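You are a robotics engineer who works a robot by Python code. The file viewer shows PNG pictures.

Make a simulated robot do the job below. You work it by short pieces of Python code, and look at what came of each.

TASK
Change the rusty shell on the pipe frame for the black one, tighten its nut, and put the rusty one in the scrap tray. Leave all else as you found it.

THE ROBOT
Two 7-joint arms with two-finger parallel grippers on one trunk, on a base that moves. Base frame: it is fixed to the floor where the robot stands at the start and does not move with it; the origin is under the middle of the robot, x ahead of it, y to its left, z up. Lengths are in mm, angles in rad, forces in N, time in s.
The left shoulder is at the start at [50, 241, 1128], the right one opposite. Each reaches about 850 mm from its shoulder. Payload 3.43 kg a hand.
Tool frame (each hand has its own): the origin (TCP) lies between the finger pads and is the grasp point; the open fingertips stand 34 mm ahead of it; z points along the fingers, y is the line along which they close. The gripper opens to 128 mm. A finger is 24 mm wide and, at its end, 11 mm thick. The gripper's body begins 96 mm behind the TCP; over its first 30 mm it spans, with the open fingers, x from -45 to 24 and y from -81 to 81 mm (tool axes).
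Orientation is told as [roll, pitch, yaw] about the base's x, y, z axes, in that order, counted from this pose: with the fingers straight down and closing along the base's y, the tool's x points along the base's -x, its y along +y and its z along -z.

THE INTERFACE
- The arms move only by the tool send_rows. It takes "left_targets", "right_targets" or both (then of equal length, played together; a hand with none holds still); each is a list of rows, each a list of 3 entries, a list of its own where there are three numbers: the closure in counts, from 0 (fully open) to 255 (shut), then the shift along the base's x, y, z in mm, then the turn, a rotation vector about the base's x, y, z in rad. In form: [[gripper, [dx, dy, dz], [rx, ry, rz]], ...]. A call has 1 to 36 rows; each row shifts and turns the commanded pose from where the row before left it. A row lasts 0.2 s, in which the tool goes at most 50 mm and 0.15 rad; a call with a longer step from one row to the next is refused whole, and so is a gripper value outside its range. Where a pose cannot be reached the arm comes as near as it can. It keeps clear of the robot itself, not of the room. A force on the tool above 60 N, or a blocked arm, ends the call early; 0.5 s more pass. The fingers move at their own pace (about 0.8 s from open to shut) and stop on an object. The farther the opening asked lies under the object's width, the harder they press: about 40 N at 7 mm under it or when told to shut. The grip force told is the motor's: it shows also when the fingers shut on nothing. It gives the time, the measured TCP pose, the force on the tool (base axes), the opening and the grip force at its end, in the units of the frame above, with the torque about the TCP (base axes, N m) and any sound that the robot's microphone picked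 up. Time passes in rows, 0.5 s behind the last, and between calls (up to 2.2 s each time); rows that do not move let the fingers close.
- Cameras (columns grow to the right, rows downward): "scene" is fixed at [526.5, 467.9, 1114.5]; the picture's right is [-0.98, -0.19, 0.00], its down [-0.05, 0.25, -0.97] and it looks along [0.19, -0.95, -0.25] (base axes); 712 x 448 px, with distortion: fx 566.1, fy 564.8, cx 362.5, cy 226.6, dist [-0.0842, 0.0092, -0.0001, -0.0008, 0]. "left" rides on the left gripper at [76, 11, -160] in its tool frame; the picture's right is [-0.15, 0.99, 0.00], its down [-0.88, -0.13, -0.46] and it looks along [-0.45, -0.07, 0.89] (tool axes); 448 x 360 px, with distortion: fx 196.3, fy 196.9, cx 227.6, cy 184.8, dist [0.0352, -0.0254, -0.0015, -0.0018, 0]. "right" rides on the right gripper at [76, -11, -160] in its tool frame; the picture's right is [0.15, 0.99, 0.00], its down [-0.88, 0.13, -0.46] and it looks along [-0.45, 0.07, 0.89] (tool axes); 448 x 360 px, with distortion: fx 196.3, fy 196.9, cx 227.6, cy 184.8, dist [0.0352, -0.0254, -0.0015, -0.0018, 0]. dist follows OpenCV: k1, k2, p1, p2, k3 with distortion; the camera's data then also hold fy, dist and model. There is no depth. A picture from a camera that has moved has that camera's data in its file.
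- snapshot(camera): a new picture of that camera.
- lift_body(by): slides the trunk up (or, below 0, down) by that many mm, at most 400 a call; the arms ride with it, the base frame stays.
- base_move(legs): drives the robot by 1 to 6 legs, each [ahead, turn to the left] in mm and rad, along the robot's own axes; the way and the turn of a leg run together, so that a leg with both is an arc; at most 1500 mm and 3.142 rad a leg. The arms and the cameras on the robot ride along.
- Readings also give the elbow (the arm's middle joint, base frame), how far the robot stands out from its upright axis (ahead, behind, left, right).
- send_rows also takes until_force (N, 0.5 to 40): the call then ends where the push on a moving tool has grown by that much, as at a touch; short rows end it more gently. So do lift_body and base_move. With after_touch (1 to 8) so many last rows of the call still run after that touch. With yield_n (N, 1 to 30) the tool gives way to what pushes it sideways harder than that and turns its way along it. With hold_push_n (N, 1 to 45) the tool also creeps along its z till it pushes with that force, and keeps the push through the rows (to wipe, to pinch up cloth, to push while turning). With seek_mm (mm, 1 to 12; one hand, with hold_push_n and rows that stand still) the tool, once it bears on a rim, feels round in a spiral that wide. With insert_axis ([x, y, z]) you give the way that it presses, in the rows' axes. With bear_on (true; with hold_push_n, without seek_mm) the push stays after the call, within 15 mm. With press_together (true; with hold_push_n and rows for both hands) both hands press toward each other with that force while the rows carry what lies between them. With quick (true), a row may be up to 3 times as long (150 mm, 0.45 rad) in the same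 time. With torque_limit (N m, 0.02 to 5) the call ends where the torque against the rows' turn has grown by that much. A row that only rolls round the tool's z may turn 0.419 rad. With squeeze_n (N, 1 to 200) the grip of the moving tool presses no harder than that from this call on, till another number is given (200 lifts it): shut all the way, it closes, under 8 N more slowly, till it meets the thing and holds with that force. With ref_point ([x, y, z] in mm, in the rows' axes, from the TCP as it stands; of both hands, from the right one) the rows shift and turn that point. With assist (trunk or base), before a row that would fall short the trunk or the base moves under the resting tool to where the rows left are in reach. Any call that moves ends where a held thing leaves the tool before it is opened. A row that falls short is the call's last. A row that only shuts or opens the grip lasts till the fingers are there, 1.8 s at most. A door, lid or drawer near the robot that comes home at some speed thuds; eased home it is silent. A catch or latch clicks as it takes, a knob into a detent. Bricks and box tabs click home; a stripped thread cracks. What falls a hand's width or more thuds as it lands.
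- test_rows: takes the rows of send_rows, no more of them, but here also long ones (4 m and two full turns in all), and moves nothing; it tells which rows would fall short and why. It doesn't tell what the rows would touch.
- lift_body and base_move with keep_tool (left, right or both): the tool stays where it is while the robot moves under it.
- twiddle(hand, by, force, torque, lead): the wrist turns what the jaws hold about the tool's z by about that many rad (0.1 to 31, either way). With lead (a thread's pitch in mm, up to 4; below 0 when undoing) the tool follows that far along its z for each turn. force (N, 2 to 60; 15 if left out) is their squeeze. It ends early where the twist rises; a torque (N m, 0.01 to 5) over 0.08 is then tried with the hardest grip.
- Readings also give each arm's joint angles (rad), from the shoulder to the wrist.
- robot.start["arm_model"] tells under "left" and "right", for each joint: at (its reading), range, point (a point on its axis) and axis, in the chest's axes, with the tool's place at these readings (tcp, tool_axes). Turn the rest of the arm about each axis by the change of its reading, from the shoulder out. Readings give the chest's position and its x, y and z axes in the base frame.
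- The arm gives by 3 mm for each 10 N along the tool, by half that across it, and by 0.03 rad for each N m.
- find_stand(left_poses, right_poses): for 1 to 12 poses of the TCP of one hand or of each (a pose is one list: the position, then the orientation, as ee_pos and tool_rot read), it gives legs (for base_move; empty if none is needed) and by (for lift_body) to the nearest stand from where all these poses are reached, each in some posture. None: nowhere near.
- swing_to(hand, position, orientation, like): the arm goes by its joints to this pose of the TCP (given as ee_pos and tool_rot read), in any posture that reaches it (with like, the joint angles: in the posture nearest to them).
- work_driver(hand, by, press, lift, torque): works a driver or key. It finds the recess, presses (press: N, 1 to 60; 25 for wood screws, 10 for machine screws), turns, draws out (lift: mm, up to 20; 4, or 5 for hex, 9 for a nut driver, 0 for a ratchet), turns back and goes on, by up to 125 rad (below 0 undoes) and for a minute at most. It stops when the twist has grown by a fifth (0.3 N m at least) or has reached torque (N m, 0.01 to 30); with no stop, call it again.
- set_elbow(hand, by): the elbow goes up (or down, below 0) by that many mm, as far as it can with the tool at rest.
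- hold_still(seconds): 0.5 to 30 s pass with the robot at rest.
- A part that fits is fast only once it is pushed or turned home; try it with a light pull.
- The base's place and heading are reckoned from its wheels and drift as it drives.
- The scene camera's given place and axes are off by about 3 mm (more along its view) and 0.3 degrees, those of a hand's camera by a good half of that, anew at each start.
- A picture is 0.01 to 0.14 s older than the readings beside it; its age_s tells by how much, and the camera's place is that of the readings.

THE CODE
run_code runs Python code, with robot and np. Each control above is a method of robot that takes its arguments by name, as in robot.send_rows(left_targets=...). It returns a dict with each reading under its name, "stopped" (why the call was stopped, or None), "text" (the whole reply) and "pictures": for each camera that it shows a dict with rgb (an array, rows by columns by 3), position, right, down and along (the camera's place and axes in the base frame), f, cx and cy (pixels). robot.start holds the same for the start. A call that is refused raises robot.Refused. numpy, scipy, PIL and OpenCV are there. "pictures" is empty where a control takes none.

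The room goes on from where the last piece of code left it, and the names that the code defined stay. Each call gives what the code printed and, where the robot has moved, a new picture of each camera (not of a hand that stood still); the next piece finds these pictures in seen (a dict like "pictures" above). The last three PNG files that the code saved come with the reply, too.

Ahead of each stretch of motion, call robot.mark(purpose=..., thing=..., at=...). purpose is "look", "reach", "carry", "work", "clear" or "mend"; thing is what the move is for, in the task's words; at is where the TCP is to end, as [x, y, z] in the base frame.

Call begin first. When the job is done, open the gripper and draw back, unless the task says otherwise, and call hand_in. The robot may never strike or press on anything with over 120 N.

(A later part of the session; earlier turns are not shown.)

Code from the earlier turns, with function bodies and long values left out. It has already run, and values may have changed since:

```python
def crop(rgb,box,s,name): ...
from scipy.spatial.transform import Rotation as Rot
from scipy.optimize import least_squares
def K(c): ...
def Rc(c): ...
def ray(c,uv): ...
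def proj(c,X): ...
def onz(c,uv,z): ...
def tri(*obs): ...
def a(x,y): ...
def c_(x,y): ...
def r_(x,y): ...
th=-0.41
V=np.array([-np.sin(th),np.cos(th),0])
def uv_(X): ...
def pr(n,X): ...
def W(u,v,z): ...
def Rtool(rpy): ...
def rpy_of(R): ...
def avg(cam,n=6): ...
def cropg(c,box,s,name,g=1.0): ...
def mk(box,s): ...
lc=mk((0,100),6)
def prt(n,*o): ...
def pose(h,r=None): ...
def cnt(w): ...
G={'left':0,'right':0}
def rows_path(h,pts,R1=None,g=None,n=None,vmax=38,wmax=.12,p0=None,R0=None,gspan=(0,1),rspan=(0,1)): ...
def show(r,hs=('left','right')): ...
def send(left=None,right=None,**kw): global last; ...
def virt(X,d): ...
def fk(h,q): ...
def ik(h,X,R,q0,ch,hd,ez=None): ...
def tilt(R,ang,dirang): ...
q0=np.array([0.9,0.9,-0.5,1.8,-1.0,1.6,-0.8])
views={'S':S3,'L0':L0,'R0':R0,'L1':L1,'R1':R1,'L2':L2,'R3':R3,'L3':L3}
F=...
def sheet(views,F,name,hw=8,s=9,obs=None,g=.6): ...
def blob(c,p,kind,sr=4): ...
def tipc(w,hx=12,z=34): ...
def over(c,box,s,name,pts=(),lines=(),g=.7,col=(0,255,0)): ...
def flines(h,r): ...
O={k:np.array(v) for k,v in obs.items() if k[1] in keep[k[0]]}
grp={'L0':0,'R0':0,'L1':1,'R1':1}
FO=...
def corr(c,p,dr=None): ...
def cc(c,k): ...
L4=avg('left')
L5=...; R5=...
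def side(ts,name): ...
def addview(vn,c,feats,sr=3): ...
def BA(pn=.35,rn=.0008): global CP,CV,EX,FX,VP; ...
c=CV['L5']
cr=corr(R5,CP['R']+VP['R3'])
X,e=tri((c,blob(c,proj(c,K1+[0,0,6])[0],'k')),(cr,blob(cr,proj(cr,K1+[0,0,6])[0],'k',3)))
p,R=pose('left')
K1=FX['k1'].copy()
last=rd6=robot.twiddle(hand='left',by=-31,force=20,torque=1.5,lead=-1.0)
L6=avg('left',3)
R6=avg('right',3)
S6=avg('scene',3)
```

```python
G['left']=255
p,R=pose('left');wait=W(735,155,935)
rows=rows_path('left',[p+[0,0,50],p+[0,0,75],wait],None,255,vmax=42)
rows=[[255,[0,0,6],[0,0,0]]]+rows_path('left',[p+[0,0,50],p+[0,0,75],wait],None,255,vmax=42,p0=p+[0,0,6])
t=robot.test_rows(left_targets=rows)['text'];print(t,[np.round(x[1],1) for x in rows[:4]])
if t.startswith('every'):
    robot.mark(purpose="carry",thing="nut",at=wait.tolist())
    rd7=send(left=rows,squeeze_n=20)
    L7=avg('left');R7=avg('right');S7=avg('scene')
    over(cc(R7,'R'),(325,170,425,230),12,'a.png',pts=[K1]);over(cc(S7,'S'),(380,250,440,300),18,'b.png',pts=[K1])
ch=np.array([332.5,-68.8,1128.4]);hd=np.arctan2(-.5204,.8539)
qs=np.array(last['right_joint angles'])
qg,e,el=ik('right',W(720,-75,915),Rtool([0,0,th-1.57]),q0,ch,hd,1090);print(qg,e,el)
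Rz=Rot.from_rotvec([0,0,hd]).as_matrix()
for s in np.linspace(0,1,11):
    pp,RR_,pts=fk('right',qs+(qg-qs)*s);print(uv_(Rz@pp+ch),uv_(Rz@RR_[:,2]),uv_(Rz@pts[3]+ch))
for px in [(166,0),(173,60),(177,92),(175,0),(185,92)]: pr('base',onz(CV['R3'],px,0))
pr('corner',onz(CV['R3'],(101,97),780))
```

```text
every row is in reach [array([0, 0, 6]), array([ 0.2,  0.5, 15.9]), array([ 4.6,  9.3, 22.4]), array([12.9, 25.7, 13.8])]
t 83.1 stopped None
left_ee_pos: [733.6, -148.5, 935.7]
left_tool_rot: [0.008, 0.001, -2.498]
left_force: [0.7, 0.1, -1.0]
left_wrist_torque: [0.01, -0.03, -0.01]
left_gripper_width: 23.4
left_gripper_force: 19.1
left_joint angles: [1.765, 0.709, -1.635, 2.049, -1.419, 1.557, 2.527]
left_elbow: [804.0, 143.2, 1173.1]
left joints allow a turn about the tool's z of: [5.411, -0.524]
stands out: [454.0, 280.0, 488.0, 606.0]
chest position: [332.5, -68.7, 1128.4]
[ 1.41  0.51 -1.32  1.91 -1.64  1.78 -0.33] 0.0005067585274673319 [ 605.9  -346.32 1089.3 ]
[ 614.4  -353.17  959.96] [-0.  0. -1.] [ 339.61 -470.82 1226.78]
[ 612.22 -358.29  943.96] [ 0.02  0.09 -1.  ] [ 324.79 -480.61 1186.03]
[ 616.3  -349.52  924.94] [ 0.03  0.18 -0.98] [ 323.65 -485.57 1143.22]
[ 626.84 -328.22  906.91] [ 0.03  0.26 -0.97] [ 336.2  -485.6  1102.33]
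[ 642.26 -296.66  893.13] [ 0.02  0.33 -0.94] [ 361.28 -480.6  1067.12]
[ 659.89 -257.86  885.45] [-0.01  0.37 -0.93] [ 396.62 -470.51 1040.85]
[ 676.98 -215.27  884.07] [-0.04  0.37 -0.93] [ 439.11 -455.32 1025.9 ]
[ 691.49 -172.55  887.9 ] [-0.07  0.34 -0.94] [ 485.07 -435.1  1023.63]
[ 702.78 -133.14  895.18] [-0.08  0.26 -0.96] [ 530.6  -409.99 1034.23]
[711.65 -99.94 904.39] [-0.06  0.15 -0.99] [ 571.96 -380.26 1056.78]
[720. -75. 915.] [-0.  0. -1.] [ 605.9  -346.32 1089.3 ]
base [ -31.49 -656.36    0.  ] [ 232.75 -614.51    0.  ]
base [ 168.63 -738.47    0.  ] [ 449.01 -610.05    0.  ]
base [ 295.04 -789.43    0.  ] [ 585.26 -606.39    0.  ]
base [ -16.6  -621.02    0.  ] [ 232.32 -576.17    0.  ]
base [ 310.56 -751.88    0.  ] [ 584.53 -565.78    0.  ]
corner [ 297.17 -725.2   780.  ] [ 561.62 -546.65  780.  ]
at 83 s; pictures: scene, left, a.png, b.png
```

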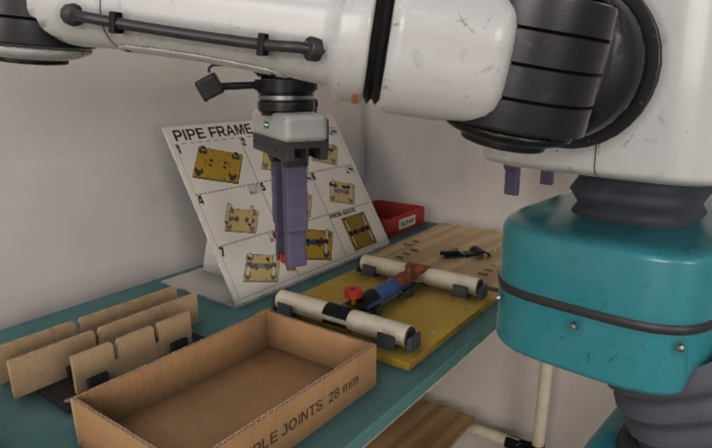

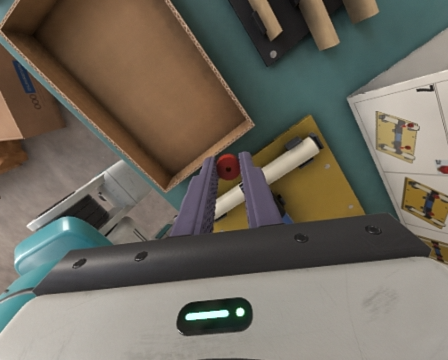

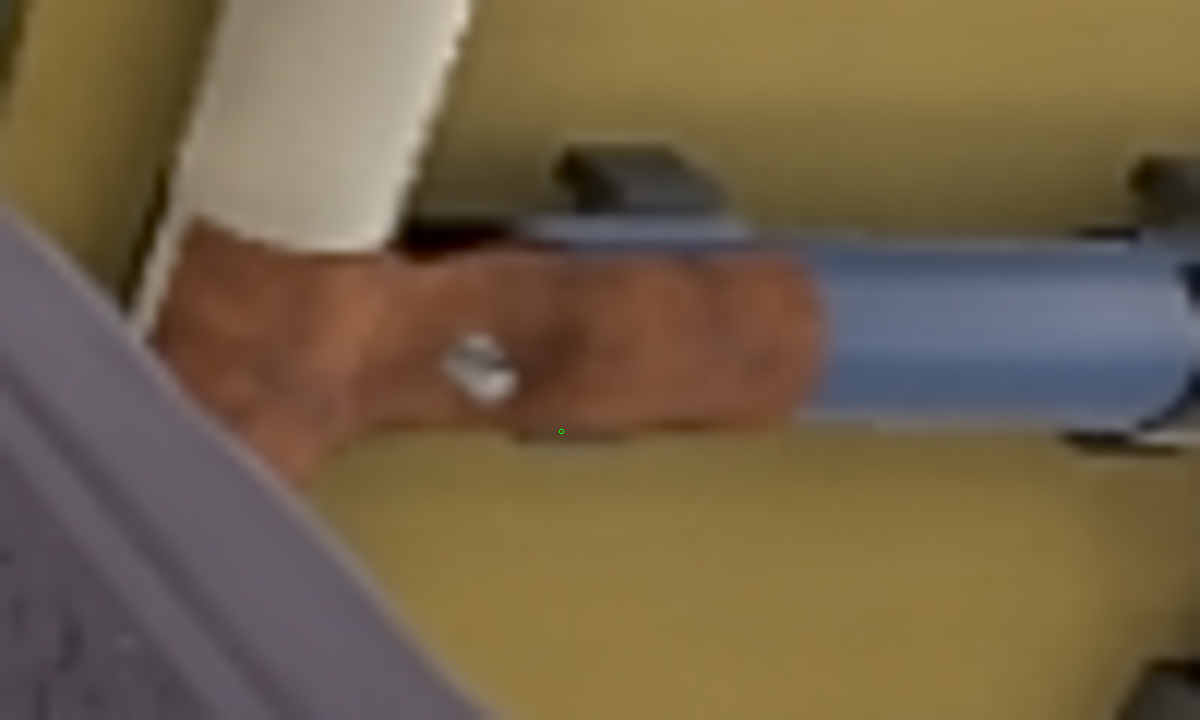

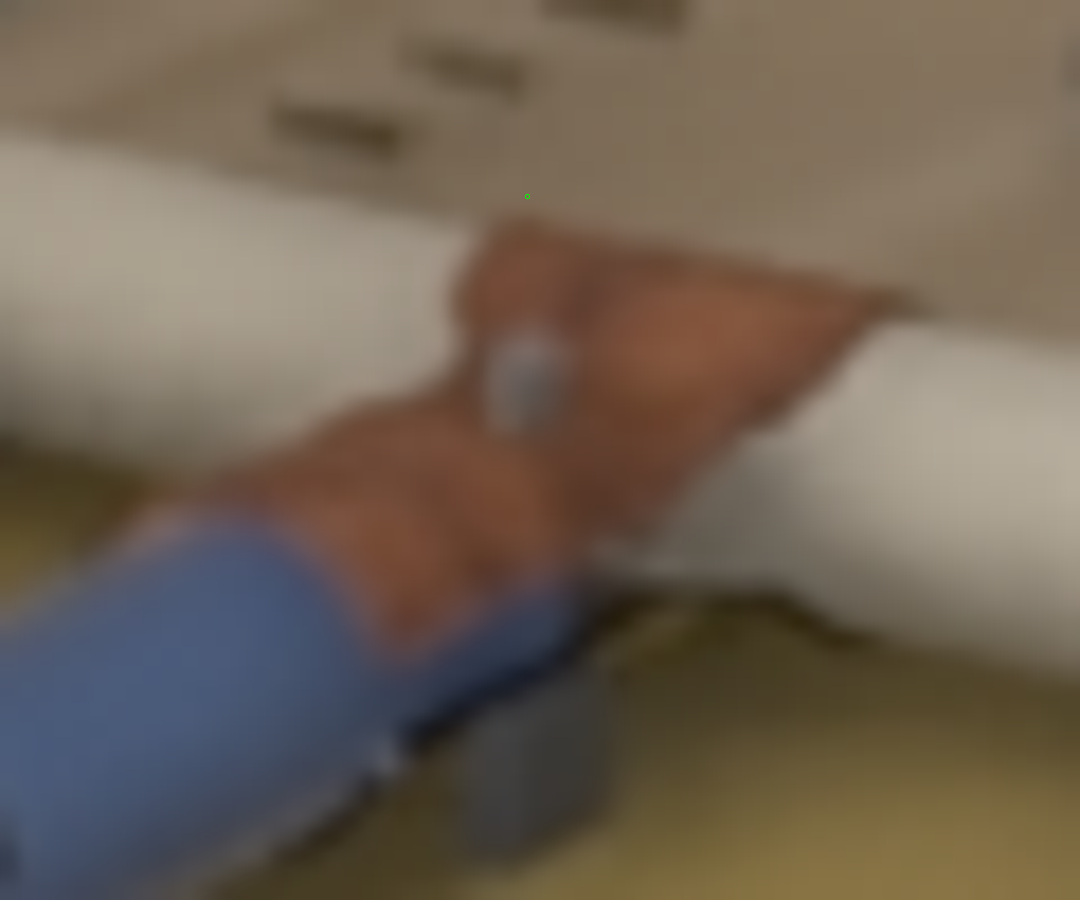

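```python
dk=FX['k2']-FX['k1'];fy=np.arctan2(dk[1],dk[0]);print(fy, fy-np.pi/2, [np.arctan2(*(FX[b]-FX[a_])[[1,0]]) for a_,b in(('s1','s3'),('s2','s4'))])
thf=-0.419
Uf=np.array([np.cos(thf),np.sin(thf),0]);Vf=np.array([-np.sin(thf),np.cos(thf),0])
def Fr(u,v,z): return np.array([K1[0],K1[1],z])+Uf*u+Vf*v
def fr(X): d=np.array(X)-K1; return np.array([d@Uf,d@Vf,X[2]])
hov=Fr(0,22,938)
qg,e,el=ik('right',hov,Rtool([0,0,thf-np.pi/2]),q0,ch,hd,1120);print(qg,e,el)
for s in np.linspace(0,1,11):
    pp,RR_,pts=fk('right',qs+(qg-qs)*s);T=(tipc(128)@RR_.T+pp)@Rz.T+ch;print(uv_(Rz@pp+ch),uv_(T[T[:,2].argmin()]),uv_(Rz@pts[3]+ch))
robot.mark(purpose="reach",thing="rusty shell",at=hov.tolist())
last=rd8=robot.swing_to(hand='right',position=hov.tolist(),orientation=[0,0,thf-np.pi/2],like=qg.tolist());show(last,['right'])
R8=avg('right');S8=avg('scene')
over(cc(R8,'R'),(170,90,280,190),10,'a.png',pts=[K1])
```

```text
1.153803887914708 -0.41699243888018866 [np.float64(-0.42084506273261657), np.float64(-0.4200186632559292)]
[ 1.52  0.55 -1.37  1.91 -1.55  1.75 -0.33] 0.0004727784785895105 [ 601.42 -356.93 1119.03]
[ 614.4  -353.17  959.96] [ 636.53 -280.52  925.94] [ 339.61 -470.82 1226.78]
[ 612.71 -357.06  946.44] [ 593.96 -426.98  905.4 ] [ 324.15 -480.3  1187.36]
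[ 617.56 -347.21  930.23] [ 582.62 -406.1   882.96] [ 322.82 -485.37 1145.87]
[ 628.94 -325.16  915.37] [ 581.79 -371.25  864.6 ] [ 335.63 -485.9  1106.52]
[ 644.96 -293.32  904.97] [ 588.72 -327.64  854.14] [ 361.26 -481.79 1073.34]
[ 662.75 -254.82  900.61] [ 599.64 -280.14  852.65] [ 397.21 -472.91 1049.72]
[ 679.45 -213.23  902.18] [ 611.15 -232.83  858.87] [ 440.09 -459.19 1038.1 ]
[ 693.16 -172.29  908.27] [ 621.11 -188.82  870.03] [ 485.95 -440.61 1039.78]
[ 703.49 -135.58  916.99] [ 776.72 -124.36  879.09] [ 530.64 -417.23 1054.81]
[ 711.62 -106.1   926.94] [ 785.31 -105.65  888.29] [ 570.24 -389.23 1081.98]
[719.75 -85.98 938.  ] [794.64 -98.65 904.  ] [ 601.42 -356.93 1119.03]
t 86.7 stopped None
right_ee_pos: [625.2, -365.9, 937.5]
right_tool_rot: [0.002, 0.003, -1.996]
right_force: [0.6, -0.6, 0.0]
right_wrist_torque: [-0.01, -0.01, 0.01]
right_gripper_width: 128.2
right_gripper_force: 0.1
right_joint angles: [1.557, 0.553, -1.4, 1.911, -1.527, 1.726, -0.333]
right_elbow: [406.2, -566.4, 1126.4]
stands out: [487.0, 280.0, 487.0, 448.0]
chest position: [332.4, -69.0, 1125.4]
at 87 s; pictures: scene, right, a.png
```

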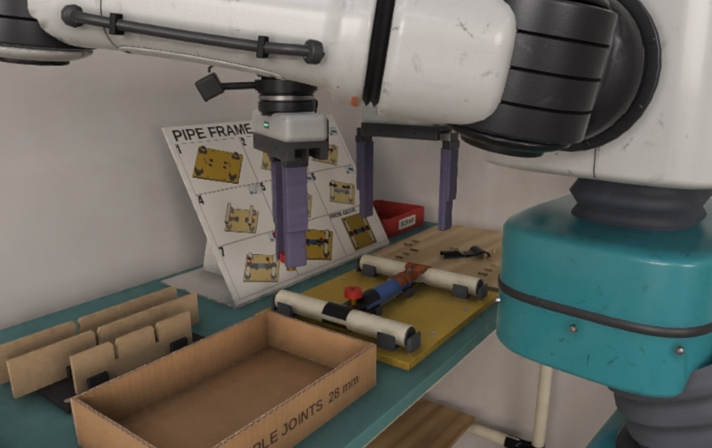

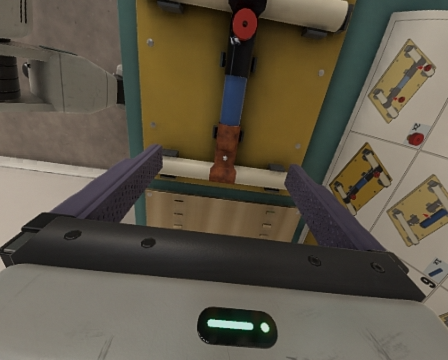

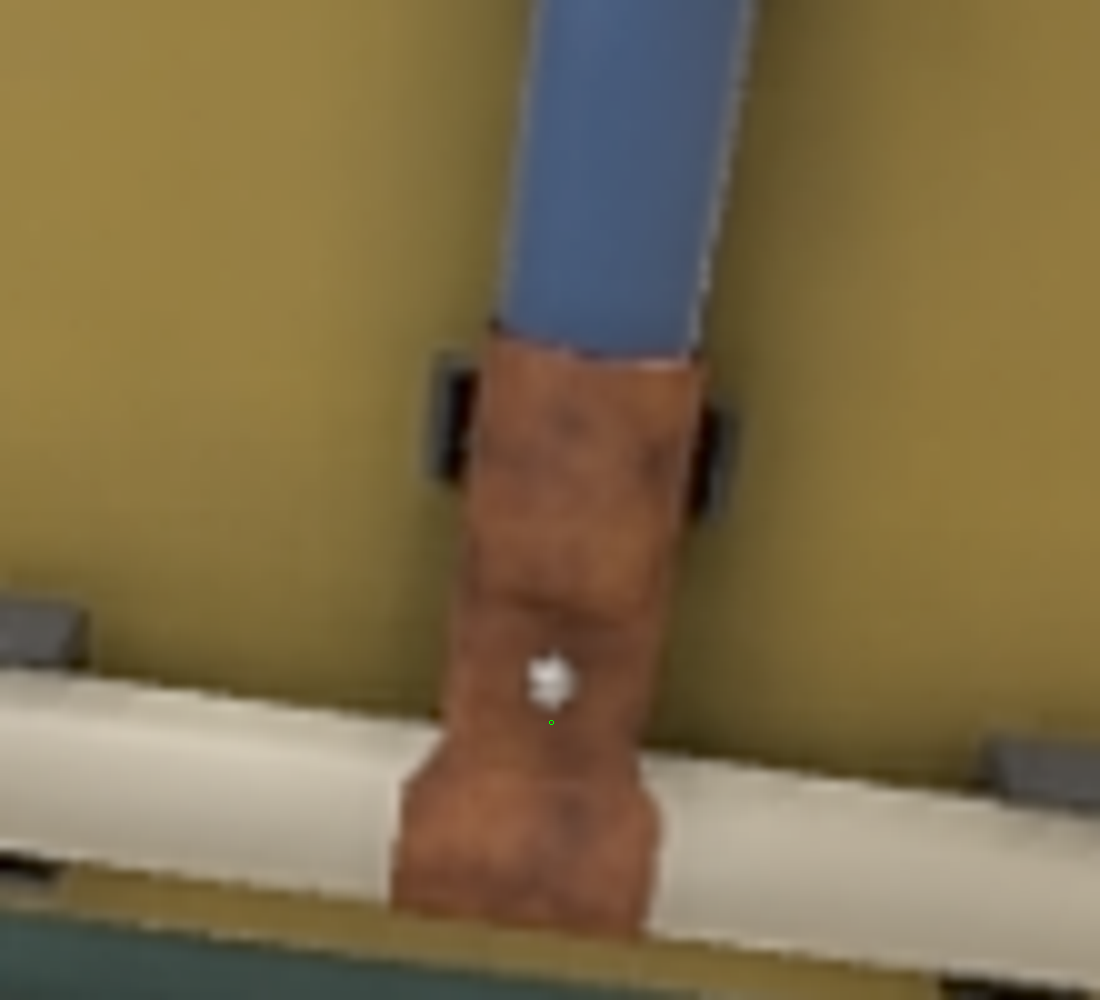

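```python
addview('R8',R8,['k2','s1','s2','s3','s4'],3)
sheet({k:views[k] for k in('R8',)},FX,'c.png',obs=O)
r8=mk((170,90),10);r7=mk((325,170),12);s7=mk((380,250),18)
F['bolt']=Fr(0,0,820);O['R8','bolt']=np.array(r8(551,686));O['R3','bolt']=np.array(r7(490,380));O['S','bolt']=np.array(s7(527,345))
BA();K1=FX['k1'].copy()
def pf(n,*o):
    X,e=tri(*[(CV[k],p) for k,p in o]);print(n,fr(X),e);return X
print('bolt',fr(FX['bolt']))
l4=mk((180,120),11)
pf('saddle near corner',('R8',r8(488,335)),('S',s7(400,665)),('R3',r7(775,250)),('L4',l4(990,238)))
pf('hook near corner',('R3',r7(190,215)),('L4',l4(72,328)))
pf('cheek top',('R3',r7(725,205)),('S',s7(465,728)),('L4',l4(905,185)))
for n,p in [('nl',(488,335)),('nr',(706,365)),('ml',(447,700)),('mr',(646,720)),('hl',(397,830)),('hr',(662,840)),('step',(555,603)),('end',(520,925))]:print(n,fr(onz(CV['R8'],r8(*p),811 if n[0] in'nm' else 819)))
```

```text
R8 k2 [-0.36  2.35]
R8 s1 [-0.24  0.44]
R8 s2 [ 0.14 -1.13]
R8 s3 [-0.38  0.2 ]
R8 s4 [ 0.33 -0.64]
('S', 'pc') [0.69 0.17]
('R3', 's4') [0.73 0.4 ]
('R8', 'k2') [ 0.06 -1.2 ]
('R8', 's2') [0.01 1.63]
('R8', 's4') [-0.62  0.9 ]
L3 left -1 -1 0 [0.09 1.11]
L0 left 1 -1 0 [-0.23  0.88]
S left -1 1 1 [-0.45  0.72]
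S left 1 1 1 [-0.42  0.69]
S left 1 1 0 [-0.04  0.63]
S [3.37 0.77 0.69] [ 2.01 -0.88 -1.24]
L [0.59 1.89 1.14] [-2.28  3.66 -2.41]
R [2.34 0.4  2.15] [ 1.45 -2.41  1.41]
cost 40.9855139192669 gap 0.9871631167867557
  S [-0. -0.  0.] [0. 0. 0.]
  L0 [0.05 0.09 0.03] [ 0.19 -0.18  0.19]
  R0 [-0.01 -0.16  0.03] [-0.34  0.03 -0.02]
  L1 [ 0.11 -0.14 -0.14] [-0.36 -0.09 -0.29]
  R1 [-0.17  0.11  0.11] [ 0.21  0.44 -0.03]
  L2 [-0.19 -0.04 -0.07] [-0.16  0.46 -0.07]
  R3 [ 0.14 -0.04 -0.02] [ 0.06 -0.45  0.14]
  L3 [ 0.27 -0.07  0.3 ] [ 0.1  -0.36  0.01]
  L4 [-0.19  0.08 -0.7 ] [-0.11  0.29  0.04]
  L5 [ 0.13 -0.55  0.51] [-0.41 -0.06 -0.14]
  R8 [ 0.07 -0.1  -0.13] [-0.06 -0.12  0.02]
k1 [ 616.76 -385.83  835.52] [ 719.44 -108.    835.52] [0.31 0.33 0.65]
k2 [ 678.57 -246.47  835.56] [720.58  44.45 835.56] [0.39 0.44 0.64]
s1 [ 524.79 -315.93  789.71] [607.23 -80.56 789.71] [0.42 0.43 0.7 ]
s2 [ 565.42 -223.97  789.68] [607.83  19.97 789.68] [0.48 0.53 0.73]
s3 [ 729.82 -407.7   789.67] [831.85 -83.   789.67] [0.46 0.48 0.76]
s4 [ 770.82 -315.6   789.54] [832.73  17.81 789.54] [0.56 0.53 0.79]
b1 [ 465.5  -424.35  788.48] [ 596.07 -203.63  788.48] [0.44 0.48 0.83]
h [ 531.33 -587.61  793.21] [ 721.53 -327.12  793.21] [0.53 0.72 0.95]
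pc [ 473.83 -392.37  787.88] [ 590.96 -170.98  787.88] [0.61 0.61 0.91]
bolt [ 616.78 -385.97  821.01] [ 719.51 -108.12  821.01] [0.57 0.71 0.93]
bolt [  0.07  -0.12 821.01]
saddle near corner [-15.22  45.64 808.25] [0.33, 0.45, 0.84, 0.58]
hook near corner [-19.62 -44.15 809.19] [0.24, 0.24]
cheek top [-19.23  39.77 801.89] [0.24, 0.92, 1.05]
nl [-15.41  46.35 811.  ]
nr [ 15.35  46.8  811.  ]
ml [-15.05  -7.42 811.  ]
mr [ 15.39  -6.19 811.  ]
hl [-20.09 -26.29 819.  ]
hr [ 20.19 -22.07 819.  ]
step [ -1.17  12.34 819.  ]
end [  0.58 -39.54 819.  ]
at 87 s; pictures: c.png
```

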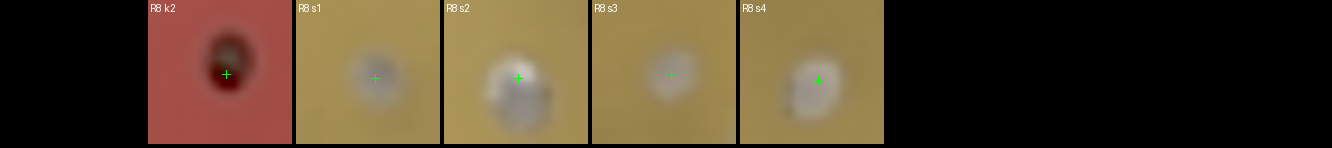

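```python
for k,d in {('R8','k2'):(.3,-1.3),('R8','s2'):(.1,1.9),('R8','s4'):(-.5,.9)}.items():O[k]=O[k]+d
Rg=Rtool([0,0,thf-np.pi/2]);gp=Fr(0,6,839.5)
rows=rows_path('right',[gp+[0,0,45],gp],Rg,cnt(42),vmax=22,gspan=(0,.8))
print(robot.test_rows(right_targets=rows)['text'])
robot.mark(purpose="reach",thing="rusty shell",at=gp.tolist())
rd9=send(right=rows);print(fr(pose('right')[0]))
R9=avg('right');S9=avg('scene',3)
over(cc(R9,'R'),(170,100,280,210),9,'a.png',pts=[FX['bolt']],lines=flines('right',rd9))
over(cc(S9,'S'),(380,235,440,300),12,'b.png',lines=flines('right',rd9))
```

```text
every row is in reach
t 88.2 stopped None
right_ee_pos: [619.9, -382.2, 840.0]
right_tool_rot: [-0.004, 0.0, -1.987]
right_force: [0.0, -0.4, 0.5]
right_wrist_torque: [0.0, -0.03, -0.03]
right_gripper_width: 41.6
right_gripper_force: 0.1
right_joint angles: [1.384, 0.606, -1.515, 1.916, -1.728, 1.578, -0.396]
right_elbow: [385.7, -571.7, 1079.1]
right joints allow a turn about the tool's z of: [3.491, -2.618]
stands out: [477.0, 280.0, 487.0, 460.0]
chest position: [332.3, -69.1, 1125.5]
[  1.39   4.59 840.  ]
at 88 s; pictures: scene, right, a.png, b.png
```

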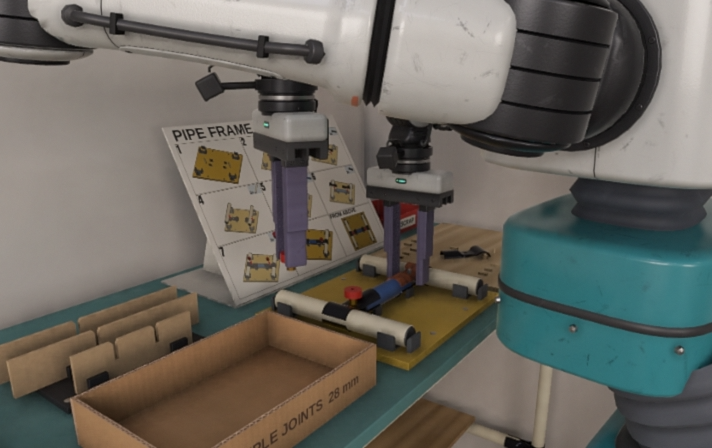

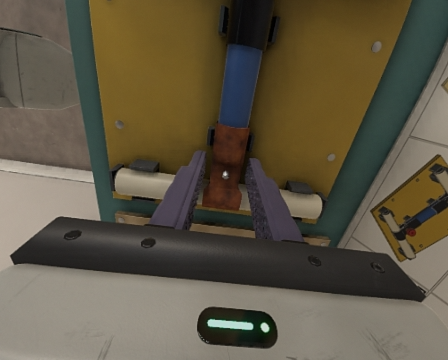

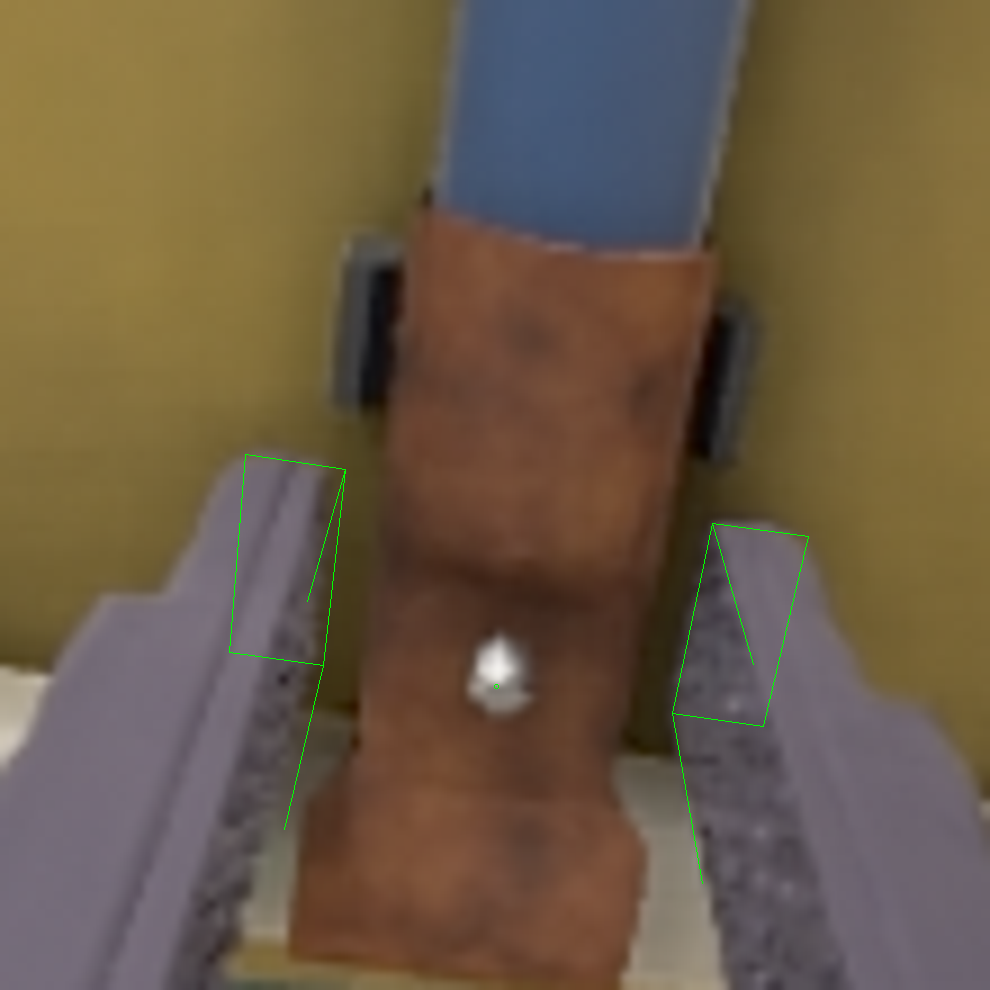

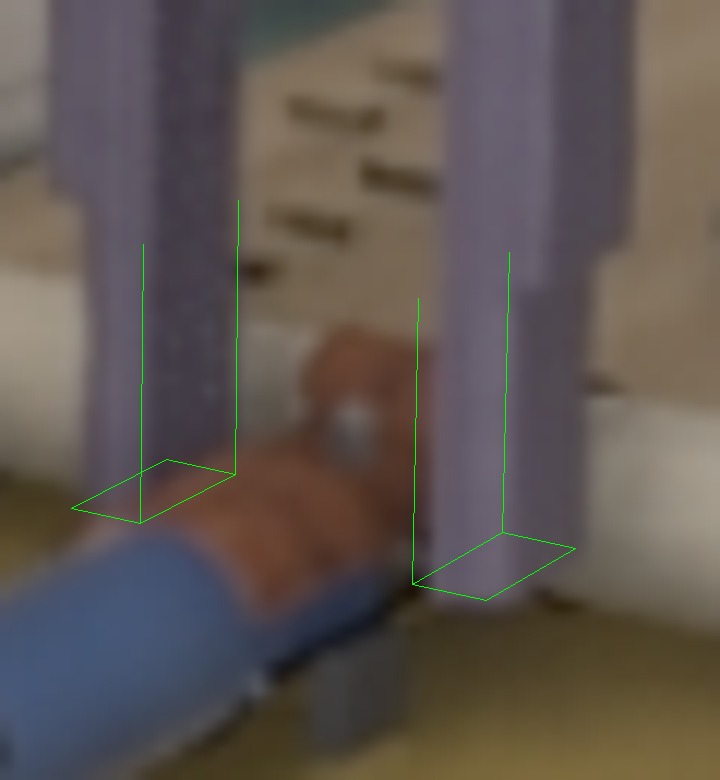

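```python
Z=[0,0,0]
rd10=send(right=[[255,Z,Z]],squeeze_n=15);print(fr(pose('right')[0]))
R10=avg('right');S10=avg('scene',3)
over(cc(R10,'R'),(170,100,280,210),9,'a.png',pts=[FX['bolt']],lines=flines('right',rd10))
```

```text
t 89.9 stopped None
right_ee_pos: [620.1, -382.2, 840.0]
right_tool_rot: [-0.004, 0.0, -1.987]
right_force: [-0.1, 0.1, 0.5]
right_mean force: [-0.12, -0.02, -0.12]
right_wrist_torque: [-0.03, 0.01, 0.03]
right_gripper_width: 30.8
right_gripper_force: 11.8
right_joint angles: [1.384, 0.606, -1.515, 1.916, -1.73, 1.578, -0.396]
right_elbow: [385.7, -571.7, 1079.1]
right joints allow a turn about the tool's z of: [3.491, -2.618]
stands out: [477.0, 280.0, 487.0, 460.0]
chest position: [332.3, -69.0, 1125.5]
[  1.57   4.67 840.  ]
at 90 s; pictures: scene, right, a.png
```

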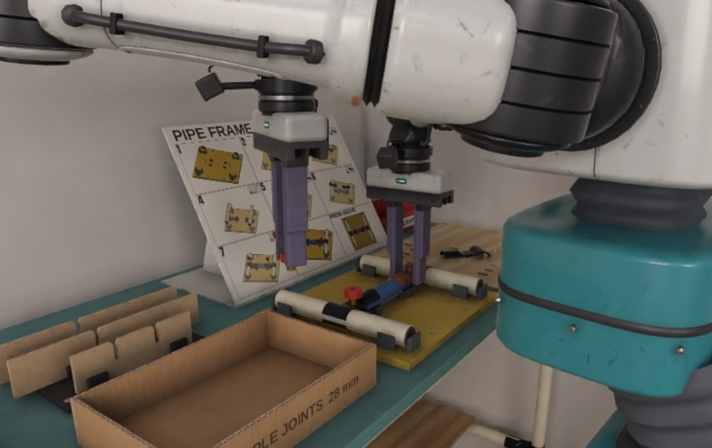

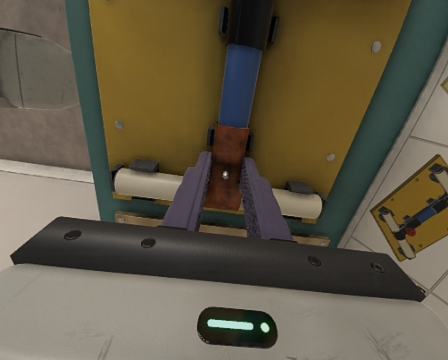

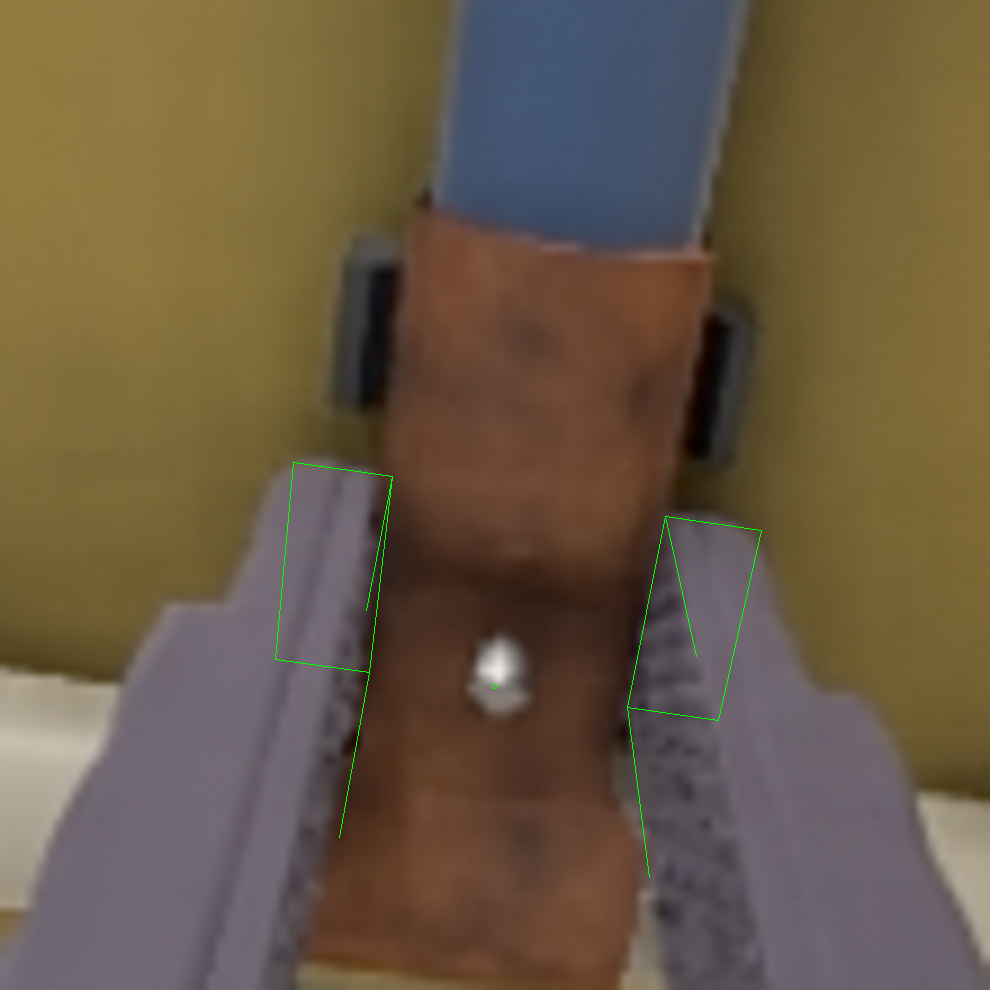

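```python
robot.mark(purpose="carry",thing="rusty shell",at=W(985,-432,822).tolist())
rd11=send(right=[[255,[0,0,d],Z] for d in (3,4,5,5,5,5)],until_force=8);print(fr(pose('right')[0]))
R11=avg('right');S11=avg('scene',3)
over(cc(R11,'R'),(170,100,280,220),8,'a.png',pts=[FX['bolt']])
over(cc(S11,'S'),(370,225,450,305),11,'b.png',pts=[FX['bolt']])
for n,p in [('tray nr bottom',lc(70,706)),('tray nl bottom',lc(410,680))]: pr(n,onz(CV['L1'],p,779))
for n,p in [('tray nr bottom',a(820,125)),('tray n bottom',a(645,190))]: pr(n,onz(CV['S'],p,779))
for z in (815,825,835):
  for n,p in [('nr top',lc(-15,772)),('nl top',lc(355,742)),('fr top',lc(155,1003))]: pr(n,onz(CV['L1'],p,z))
  pr('S nr top',onz(CV['S'],a(820,35),z))
pr('fr floor',onz(CV['L1'],lc(222,932),781))
over(CV['L2'],(0,130,130,300),6,'c.png',pts=[W(985,-432,781)])
```

```text
t 91.6 stopped None
right_ee_pos: [619.3, -379.4, 866.0]
right_tool_rot: [-0.002, 0.002, -1.985]
right_force: [0.1, 0.4, -0.1]
right_wrist_torque: [0.01, -0.01, 0.0]
right_gripper_width: 30.8
right_gripper_force: 12.3
right_joint angles: [1.426, 0.607, -1.478, 1.934, -1.676, 1.621, -0.386]
right_elbow: [391.3, -573.2, 1089.3]
right joints allow a turn about the tool's z of: [3.491, -2.618]
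stands out: [475.0, 280.0, 487.0, 461.0]
chest position: [332.3, -69.1, 1125.5]
[ -0.3   6.9 866. ]
tray nr bottom [ 633.97 -841.6   779.  ] [ 916.9  -519.14  779.  ]
tray nl bottom [ 700.46 -699.34  779.  ] [ 921.17 -362.17  779.  ]
tray nr bottom [ 633.37 -840.55  779.  ] [ 915.93 -518.42  779.  ]
tray n bottom [ 698.07 -711.41  779.  ] [ 923.79 -374.19  779.  ]
nr top [ 636.99 -851.83  815.  ] [ 923.74 -527.32  815.  ]
nl top [ 705.68 -700.31  815.  ] [ 926.34 -360.98  815.  ]
fr top [ 758.31 -910.85  815.  ] [1058.53 -533.09  815.  ]
S nr top [ 637.54 -876.23  815.  ] [ 933.97 -549.48  815.  ]
nr top [ 637.42 -834.8   825.  ] [ 917.35 -511.54  825.  ]
nl top [ 704.33 -687.21  825.  ] [ 919.88 -349.5   825.  ]
fr top [ 755.59 -892.29  825.  ] [1048.65 -517.15  825.  ]
S nr top [ 633.71 -831.25  825.  ] [ 912.53 -509.75  825.  ]
nr top [ 637.84 -817.78  835.  ] [ 910.95 -495.75  835.  ]
nl top [ 702.98 -674.1   835.  ] [ 913.42 -338.02  835.  ]
fr top [ 752.88 -873.74  835.  ] [1038.76 -501.22  835.  ]
S nr top [ 629.88 -786.27  835.  ] [ 891.09 -470.02  835.  ]
fr floor [ 753.54 -898.41  781.  ] [1049.2  -523.58  781.  ]
at 92 s; pictures: scene, right, a.png, b.png, c.png
```

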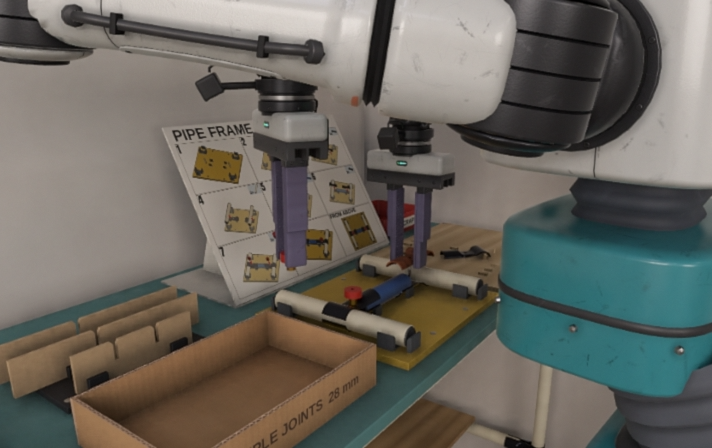

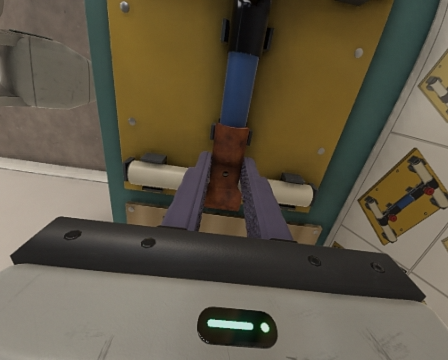

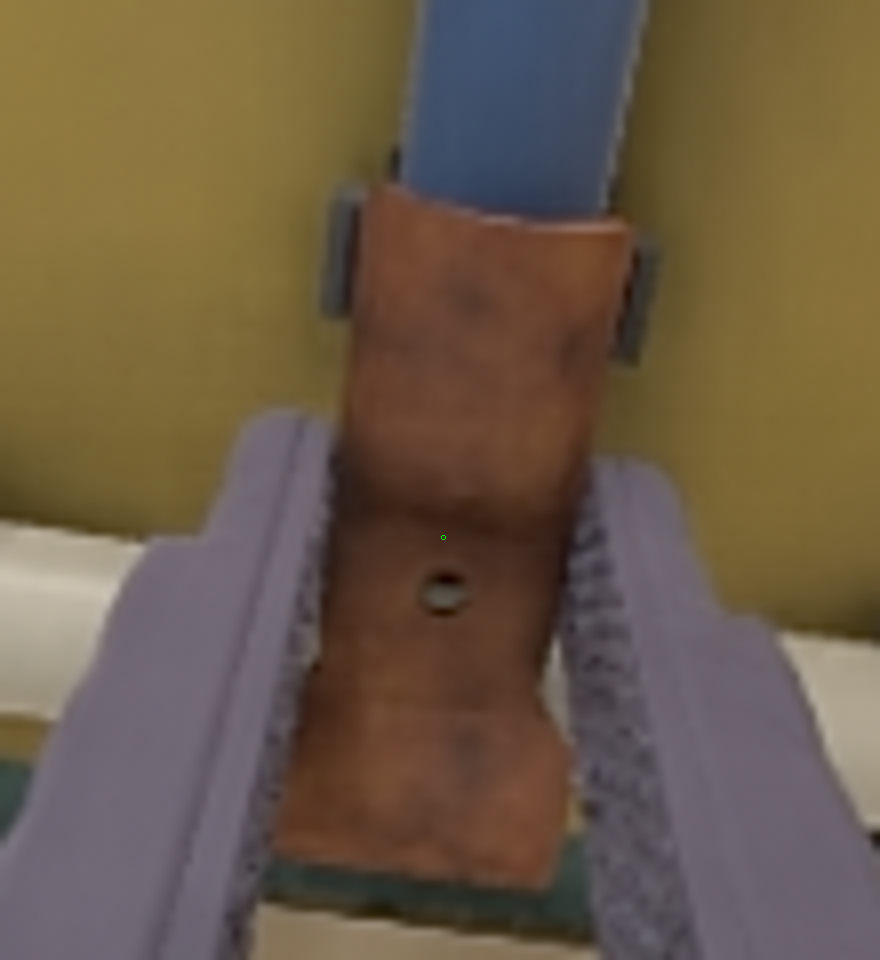

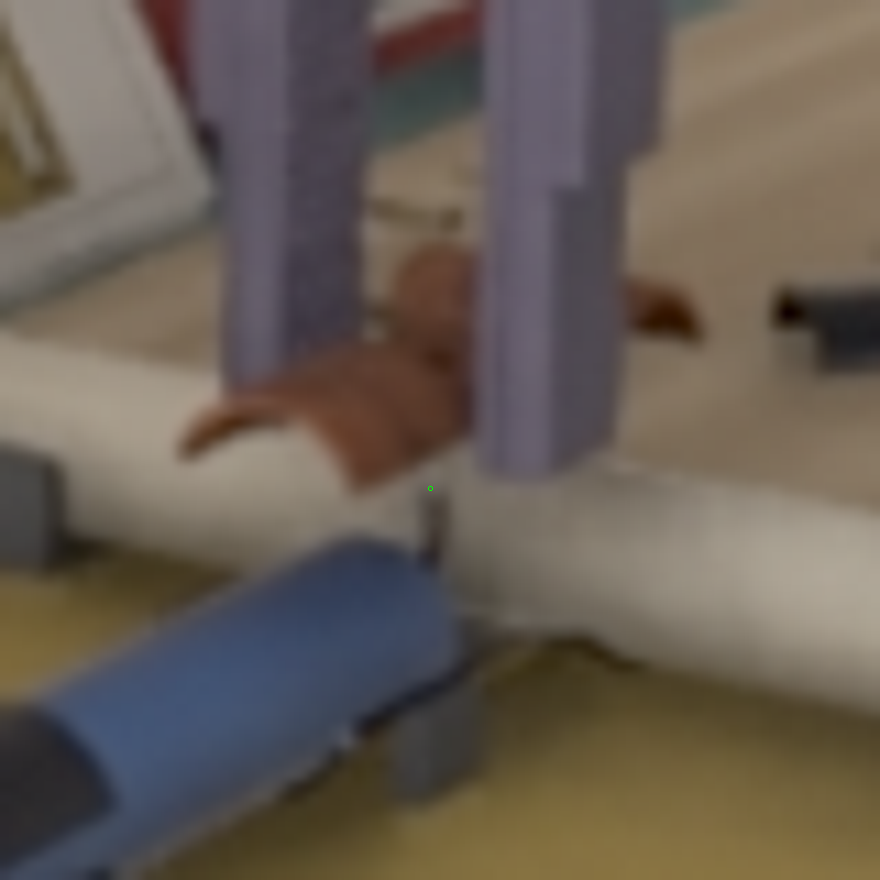

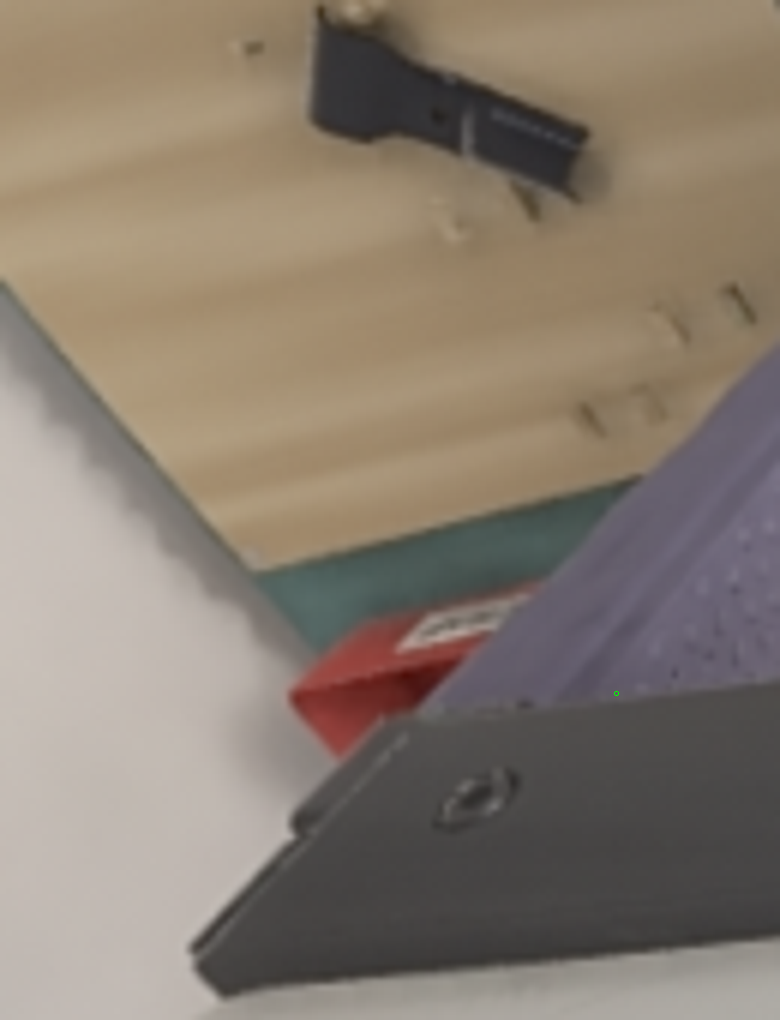

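```python
o,d=ray(CV['S'],(332,114));s_=(-322-o@V)/(d@V);pr('sign top right',o+d*s_)
o,d=ray(CV['S'],(389,243));s_=(-322-o@V)/(d@V);pr('sign bottom right',o+d*s_)
for tl in (.2,.25,.3,.35,.4,.45):
    Rt=tilt(Rg,tl,th-.25);tip=W(978,-428,782.5+34*np.sin(tl));T=tip-34*Rt[:,2];Tup=T+W(-22,0,68)
    rows=rows_path('right',[W(715,-250,930),W(760,-440,930),Tup],Rt,255,vmax=45)
    rows2=rows_path('right',[T],None,255,vmax=20,p0=Tup,R0=Rt)
    print(tl,len(rows),ik('right',T,Rt,q0,ch,hd,1080),robot.test_rows(right_targets=rows+rows2)['text'][:200])
```

```text
sign top right [ 820.36 -707.65 1044.19] [1034.45 -322.   1044.19]
sign bottom right [ 687.78 -650.03  784.61] [ 889.89 -322.    784.61]
0.2 14 (array([ 1.43,  0.31, -1.28,  0.13, -1.82,  1.24, -1.89]), np.float64(14.066431959892624), array([ 633.82, -294.04, 1090.49])) right hand would fall short: row 16, 17, 18 (row 16: the arm is stretched; short by 6.0 mm and 0.0 rad; no clear posture reaches the last pose from here; it does with the base 100.0 mm ahead and 0.0 t
0.25 14 (array([ 1.42,  0.32, -1.29,  0.13, -1.8 ,  1.21, -1.9 ]), np.float64(3.8449301124907276), array([ 633.33, -294.97, 1089.76])) right hand would fall short: row 18, 19 (row 18: the arm is stretched; short by 6.0 mm and 0.0 rad; no clear posture reaches the last pose from here; it does with the base 100.0 mm ahead and 0.0 to th
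0.3 14 (array([ 1.38,  0.47, -1.31,  0.45, -1.82,  1.19, -1.73]), np.float64(0.00430475156924277), array([ 609.79, -337.47, 1078.97])) every row is in reach
0.35 14 (array([ 1.37,  0.57, -1.39,  0.64, -1.79,  1.13, -1.62]), np.float64(0.0022170425048310873), array([ 592.1 , -362.95, 1078.41])) every row is in reach
0.4 14 (array([ 1.37,  0.64, -1.43,  0.78, -1.8 ,  1.08, -1.54]), np.float64(0.001527461692281301), array([ 578.12, -379.85, 1078.26])) every row is in reach
0.45 14 (array([ 1.36,  0.7 , -1.46,  0.89, -1.83,  1.02, -1.47]), np.float64(0.0011642701249045167), array([ 565.91, -392.79, 1078.16])) every row is in reach
at 92 s; pictures: scene
```

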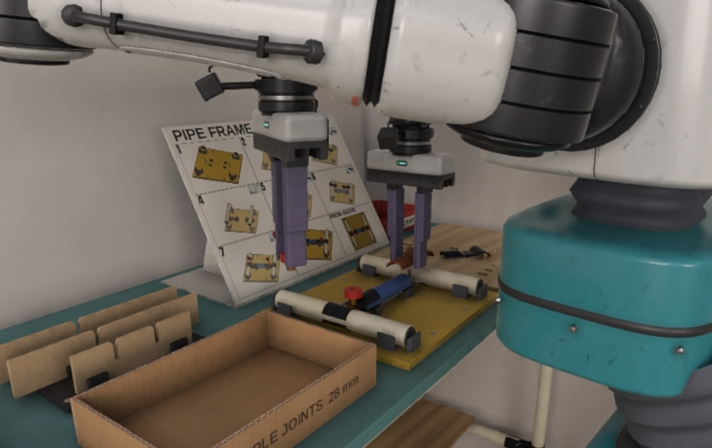

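```python
tl=.35
Rt=tilt(Rg,tl,th-.15);tip=W(980,-430,782.5+34*np.sin(tl));T=tip-34*Rt[:,2];Tup=T+W(-20,0,70)
rows=rows_path('right',[W(715,-250,935),W(760,-450,935),Tup],Rt,255,vmax=45)
def playrows(h,rows):
    p,R=pose(h);out=[]
    for g,d,r_ in rows:
        p=p+d;R=Rot.from_rotvec(r_).as_matrix()@R;out.append((p,R))
    return out
body=np.array([[x,y,z] for x in(-45,30) for y in(-85,85) for z in(-96,-160)]+[[105,y,-160] for y in(-35,15)]+[[x,y,36] for x in(-52,43) for y in(-27,27)])
def signdist(P):
    P=np.array([uv_(x) for x in P]);a0=np.array([890,785.]);b0=np.array([1034,1044.]);e=b0-a0
    t=np.clip((P[:,[0,2]]-a0)@e/(e@e),0,1);d=np.linalg.norm(P[:,[0,2]]-a0-t[:,None]*e,axis=1)
    return np.hypot(d,np.maximum(0,-325-P[:,1])).min()
for p,R in playrows('right',rows): Pb=body@R.T+p;print(uv_(p),round(signdist(Pb)),round(Pb[:,2].min()))
ok=min(signdist(body@R.T+p) for p,R in playrows('right',rows))>35 and robot.test_rows(right_targets=rows)['text'].startswith('every')
if ok:
    robot.mark(purpose="carry",thing="rusty shell",at=T.tolist())
    rd12=send(right=rows);R12=avg('right',3);S12=avg('scene')
    rim=lambda z:np.array([W(917,-520,z),W(1052,-522,z),W(1055,-357,z),W(921,-355,z),W(917,-520,z)])
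    over(cc(R12,'R'),(100,40,360,260),4,'a.png',lines=[rim(822),rim(781)],pts=[tip])
    over(cc(S12,'S'),(380,250,440,300),16,'b.png',pts=[FX['bolt']])
```

```text
[ 718.95 -115.94  872.58] 153 836
[ 719.21 -138.49  881.56] 155 845
[ 720.73 -167.75  891.59] 158 854
[ 724.39 -202.5   901.49] 159 863
[ 731.19 -241.28  910.23] 156 871
[ 742.27 -282.27  917.01] 149 877
[ 758.81 -323.18  921.17] 136 880
[ 781.79 -361.02  922.27] 116 880
[ 811.19 -392.22  920.22] 93 877
[ 844.86 -413.77  915.65] 74 872
[ 878.71 -425.38  909.84] 64 866
[ 908.82 -429.54  904.11] 63 860
[ 932.62 -429.59  899.35] 64 855
[ 948.47 -428.26  896.1 ] 63 851
t 94.9 stopped None
right_ee_pos: [700.2, -773.6, 898.1]
right_tool_rot: [0.348, -0.054, -1.997]
right_force: [-0.1, -0.5, -0.5]
right_wrist_torque: [-0.01, -0.01, 0.0]
right_gripper_width: 30.8
right_gripper_force: 12.0
right_joint angles: [1.482, 0.7, -1.393, 0.833, -1.756, 1.267, -1.567]
right_elbow: [367.5, -589.6, 1108.3]
right joints allow a turn about the tool's z of: [4.538, -1.396]
stands out: [718.0, 280.0, 487.0, 488.0]
chest position: [330.8, -70.4, 1128.2]
at 95 s; pictures: scene, right, a.png, b.png
```

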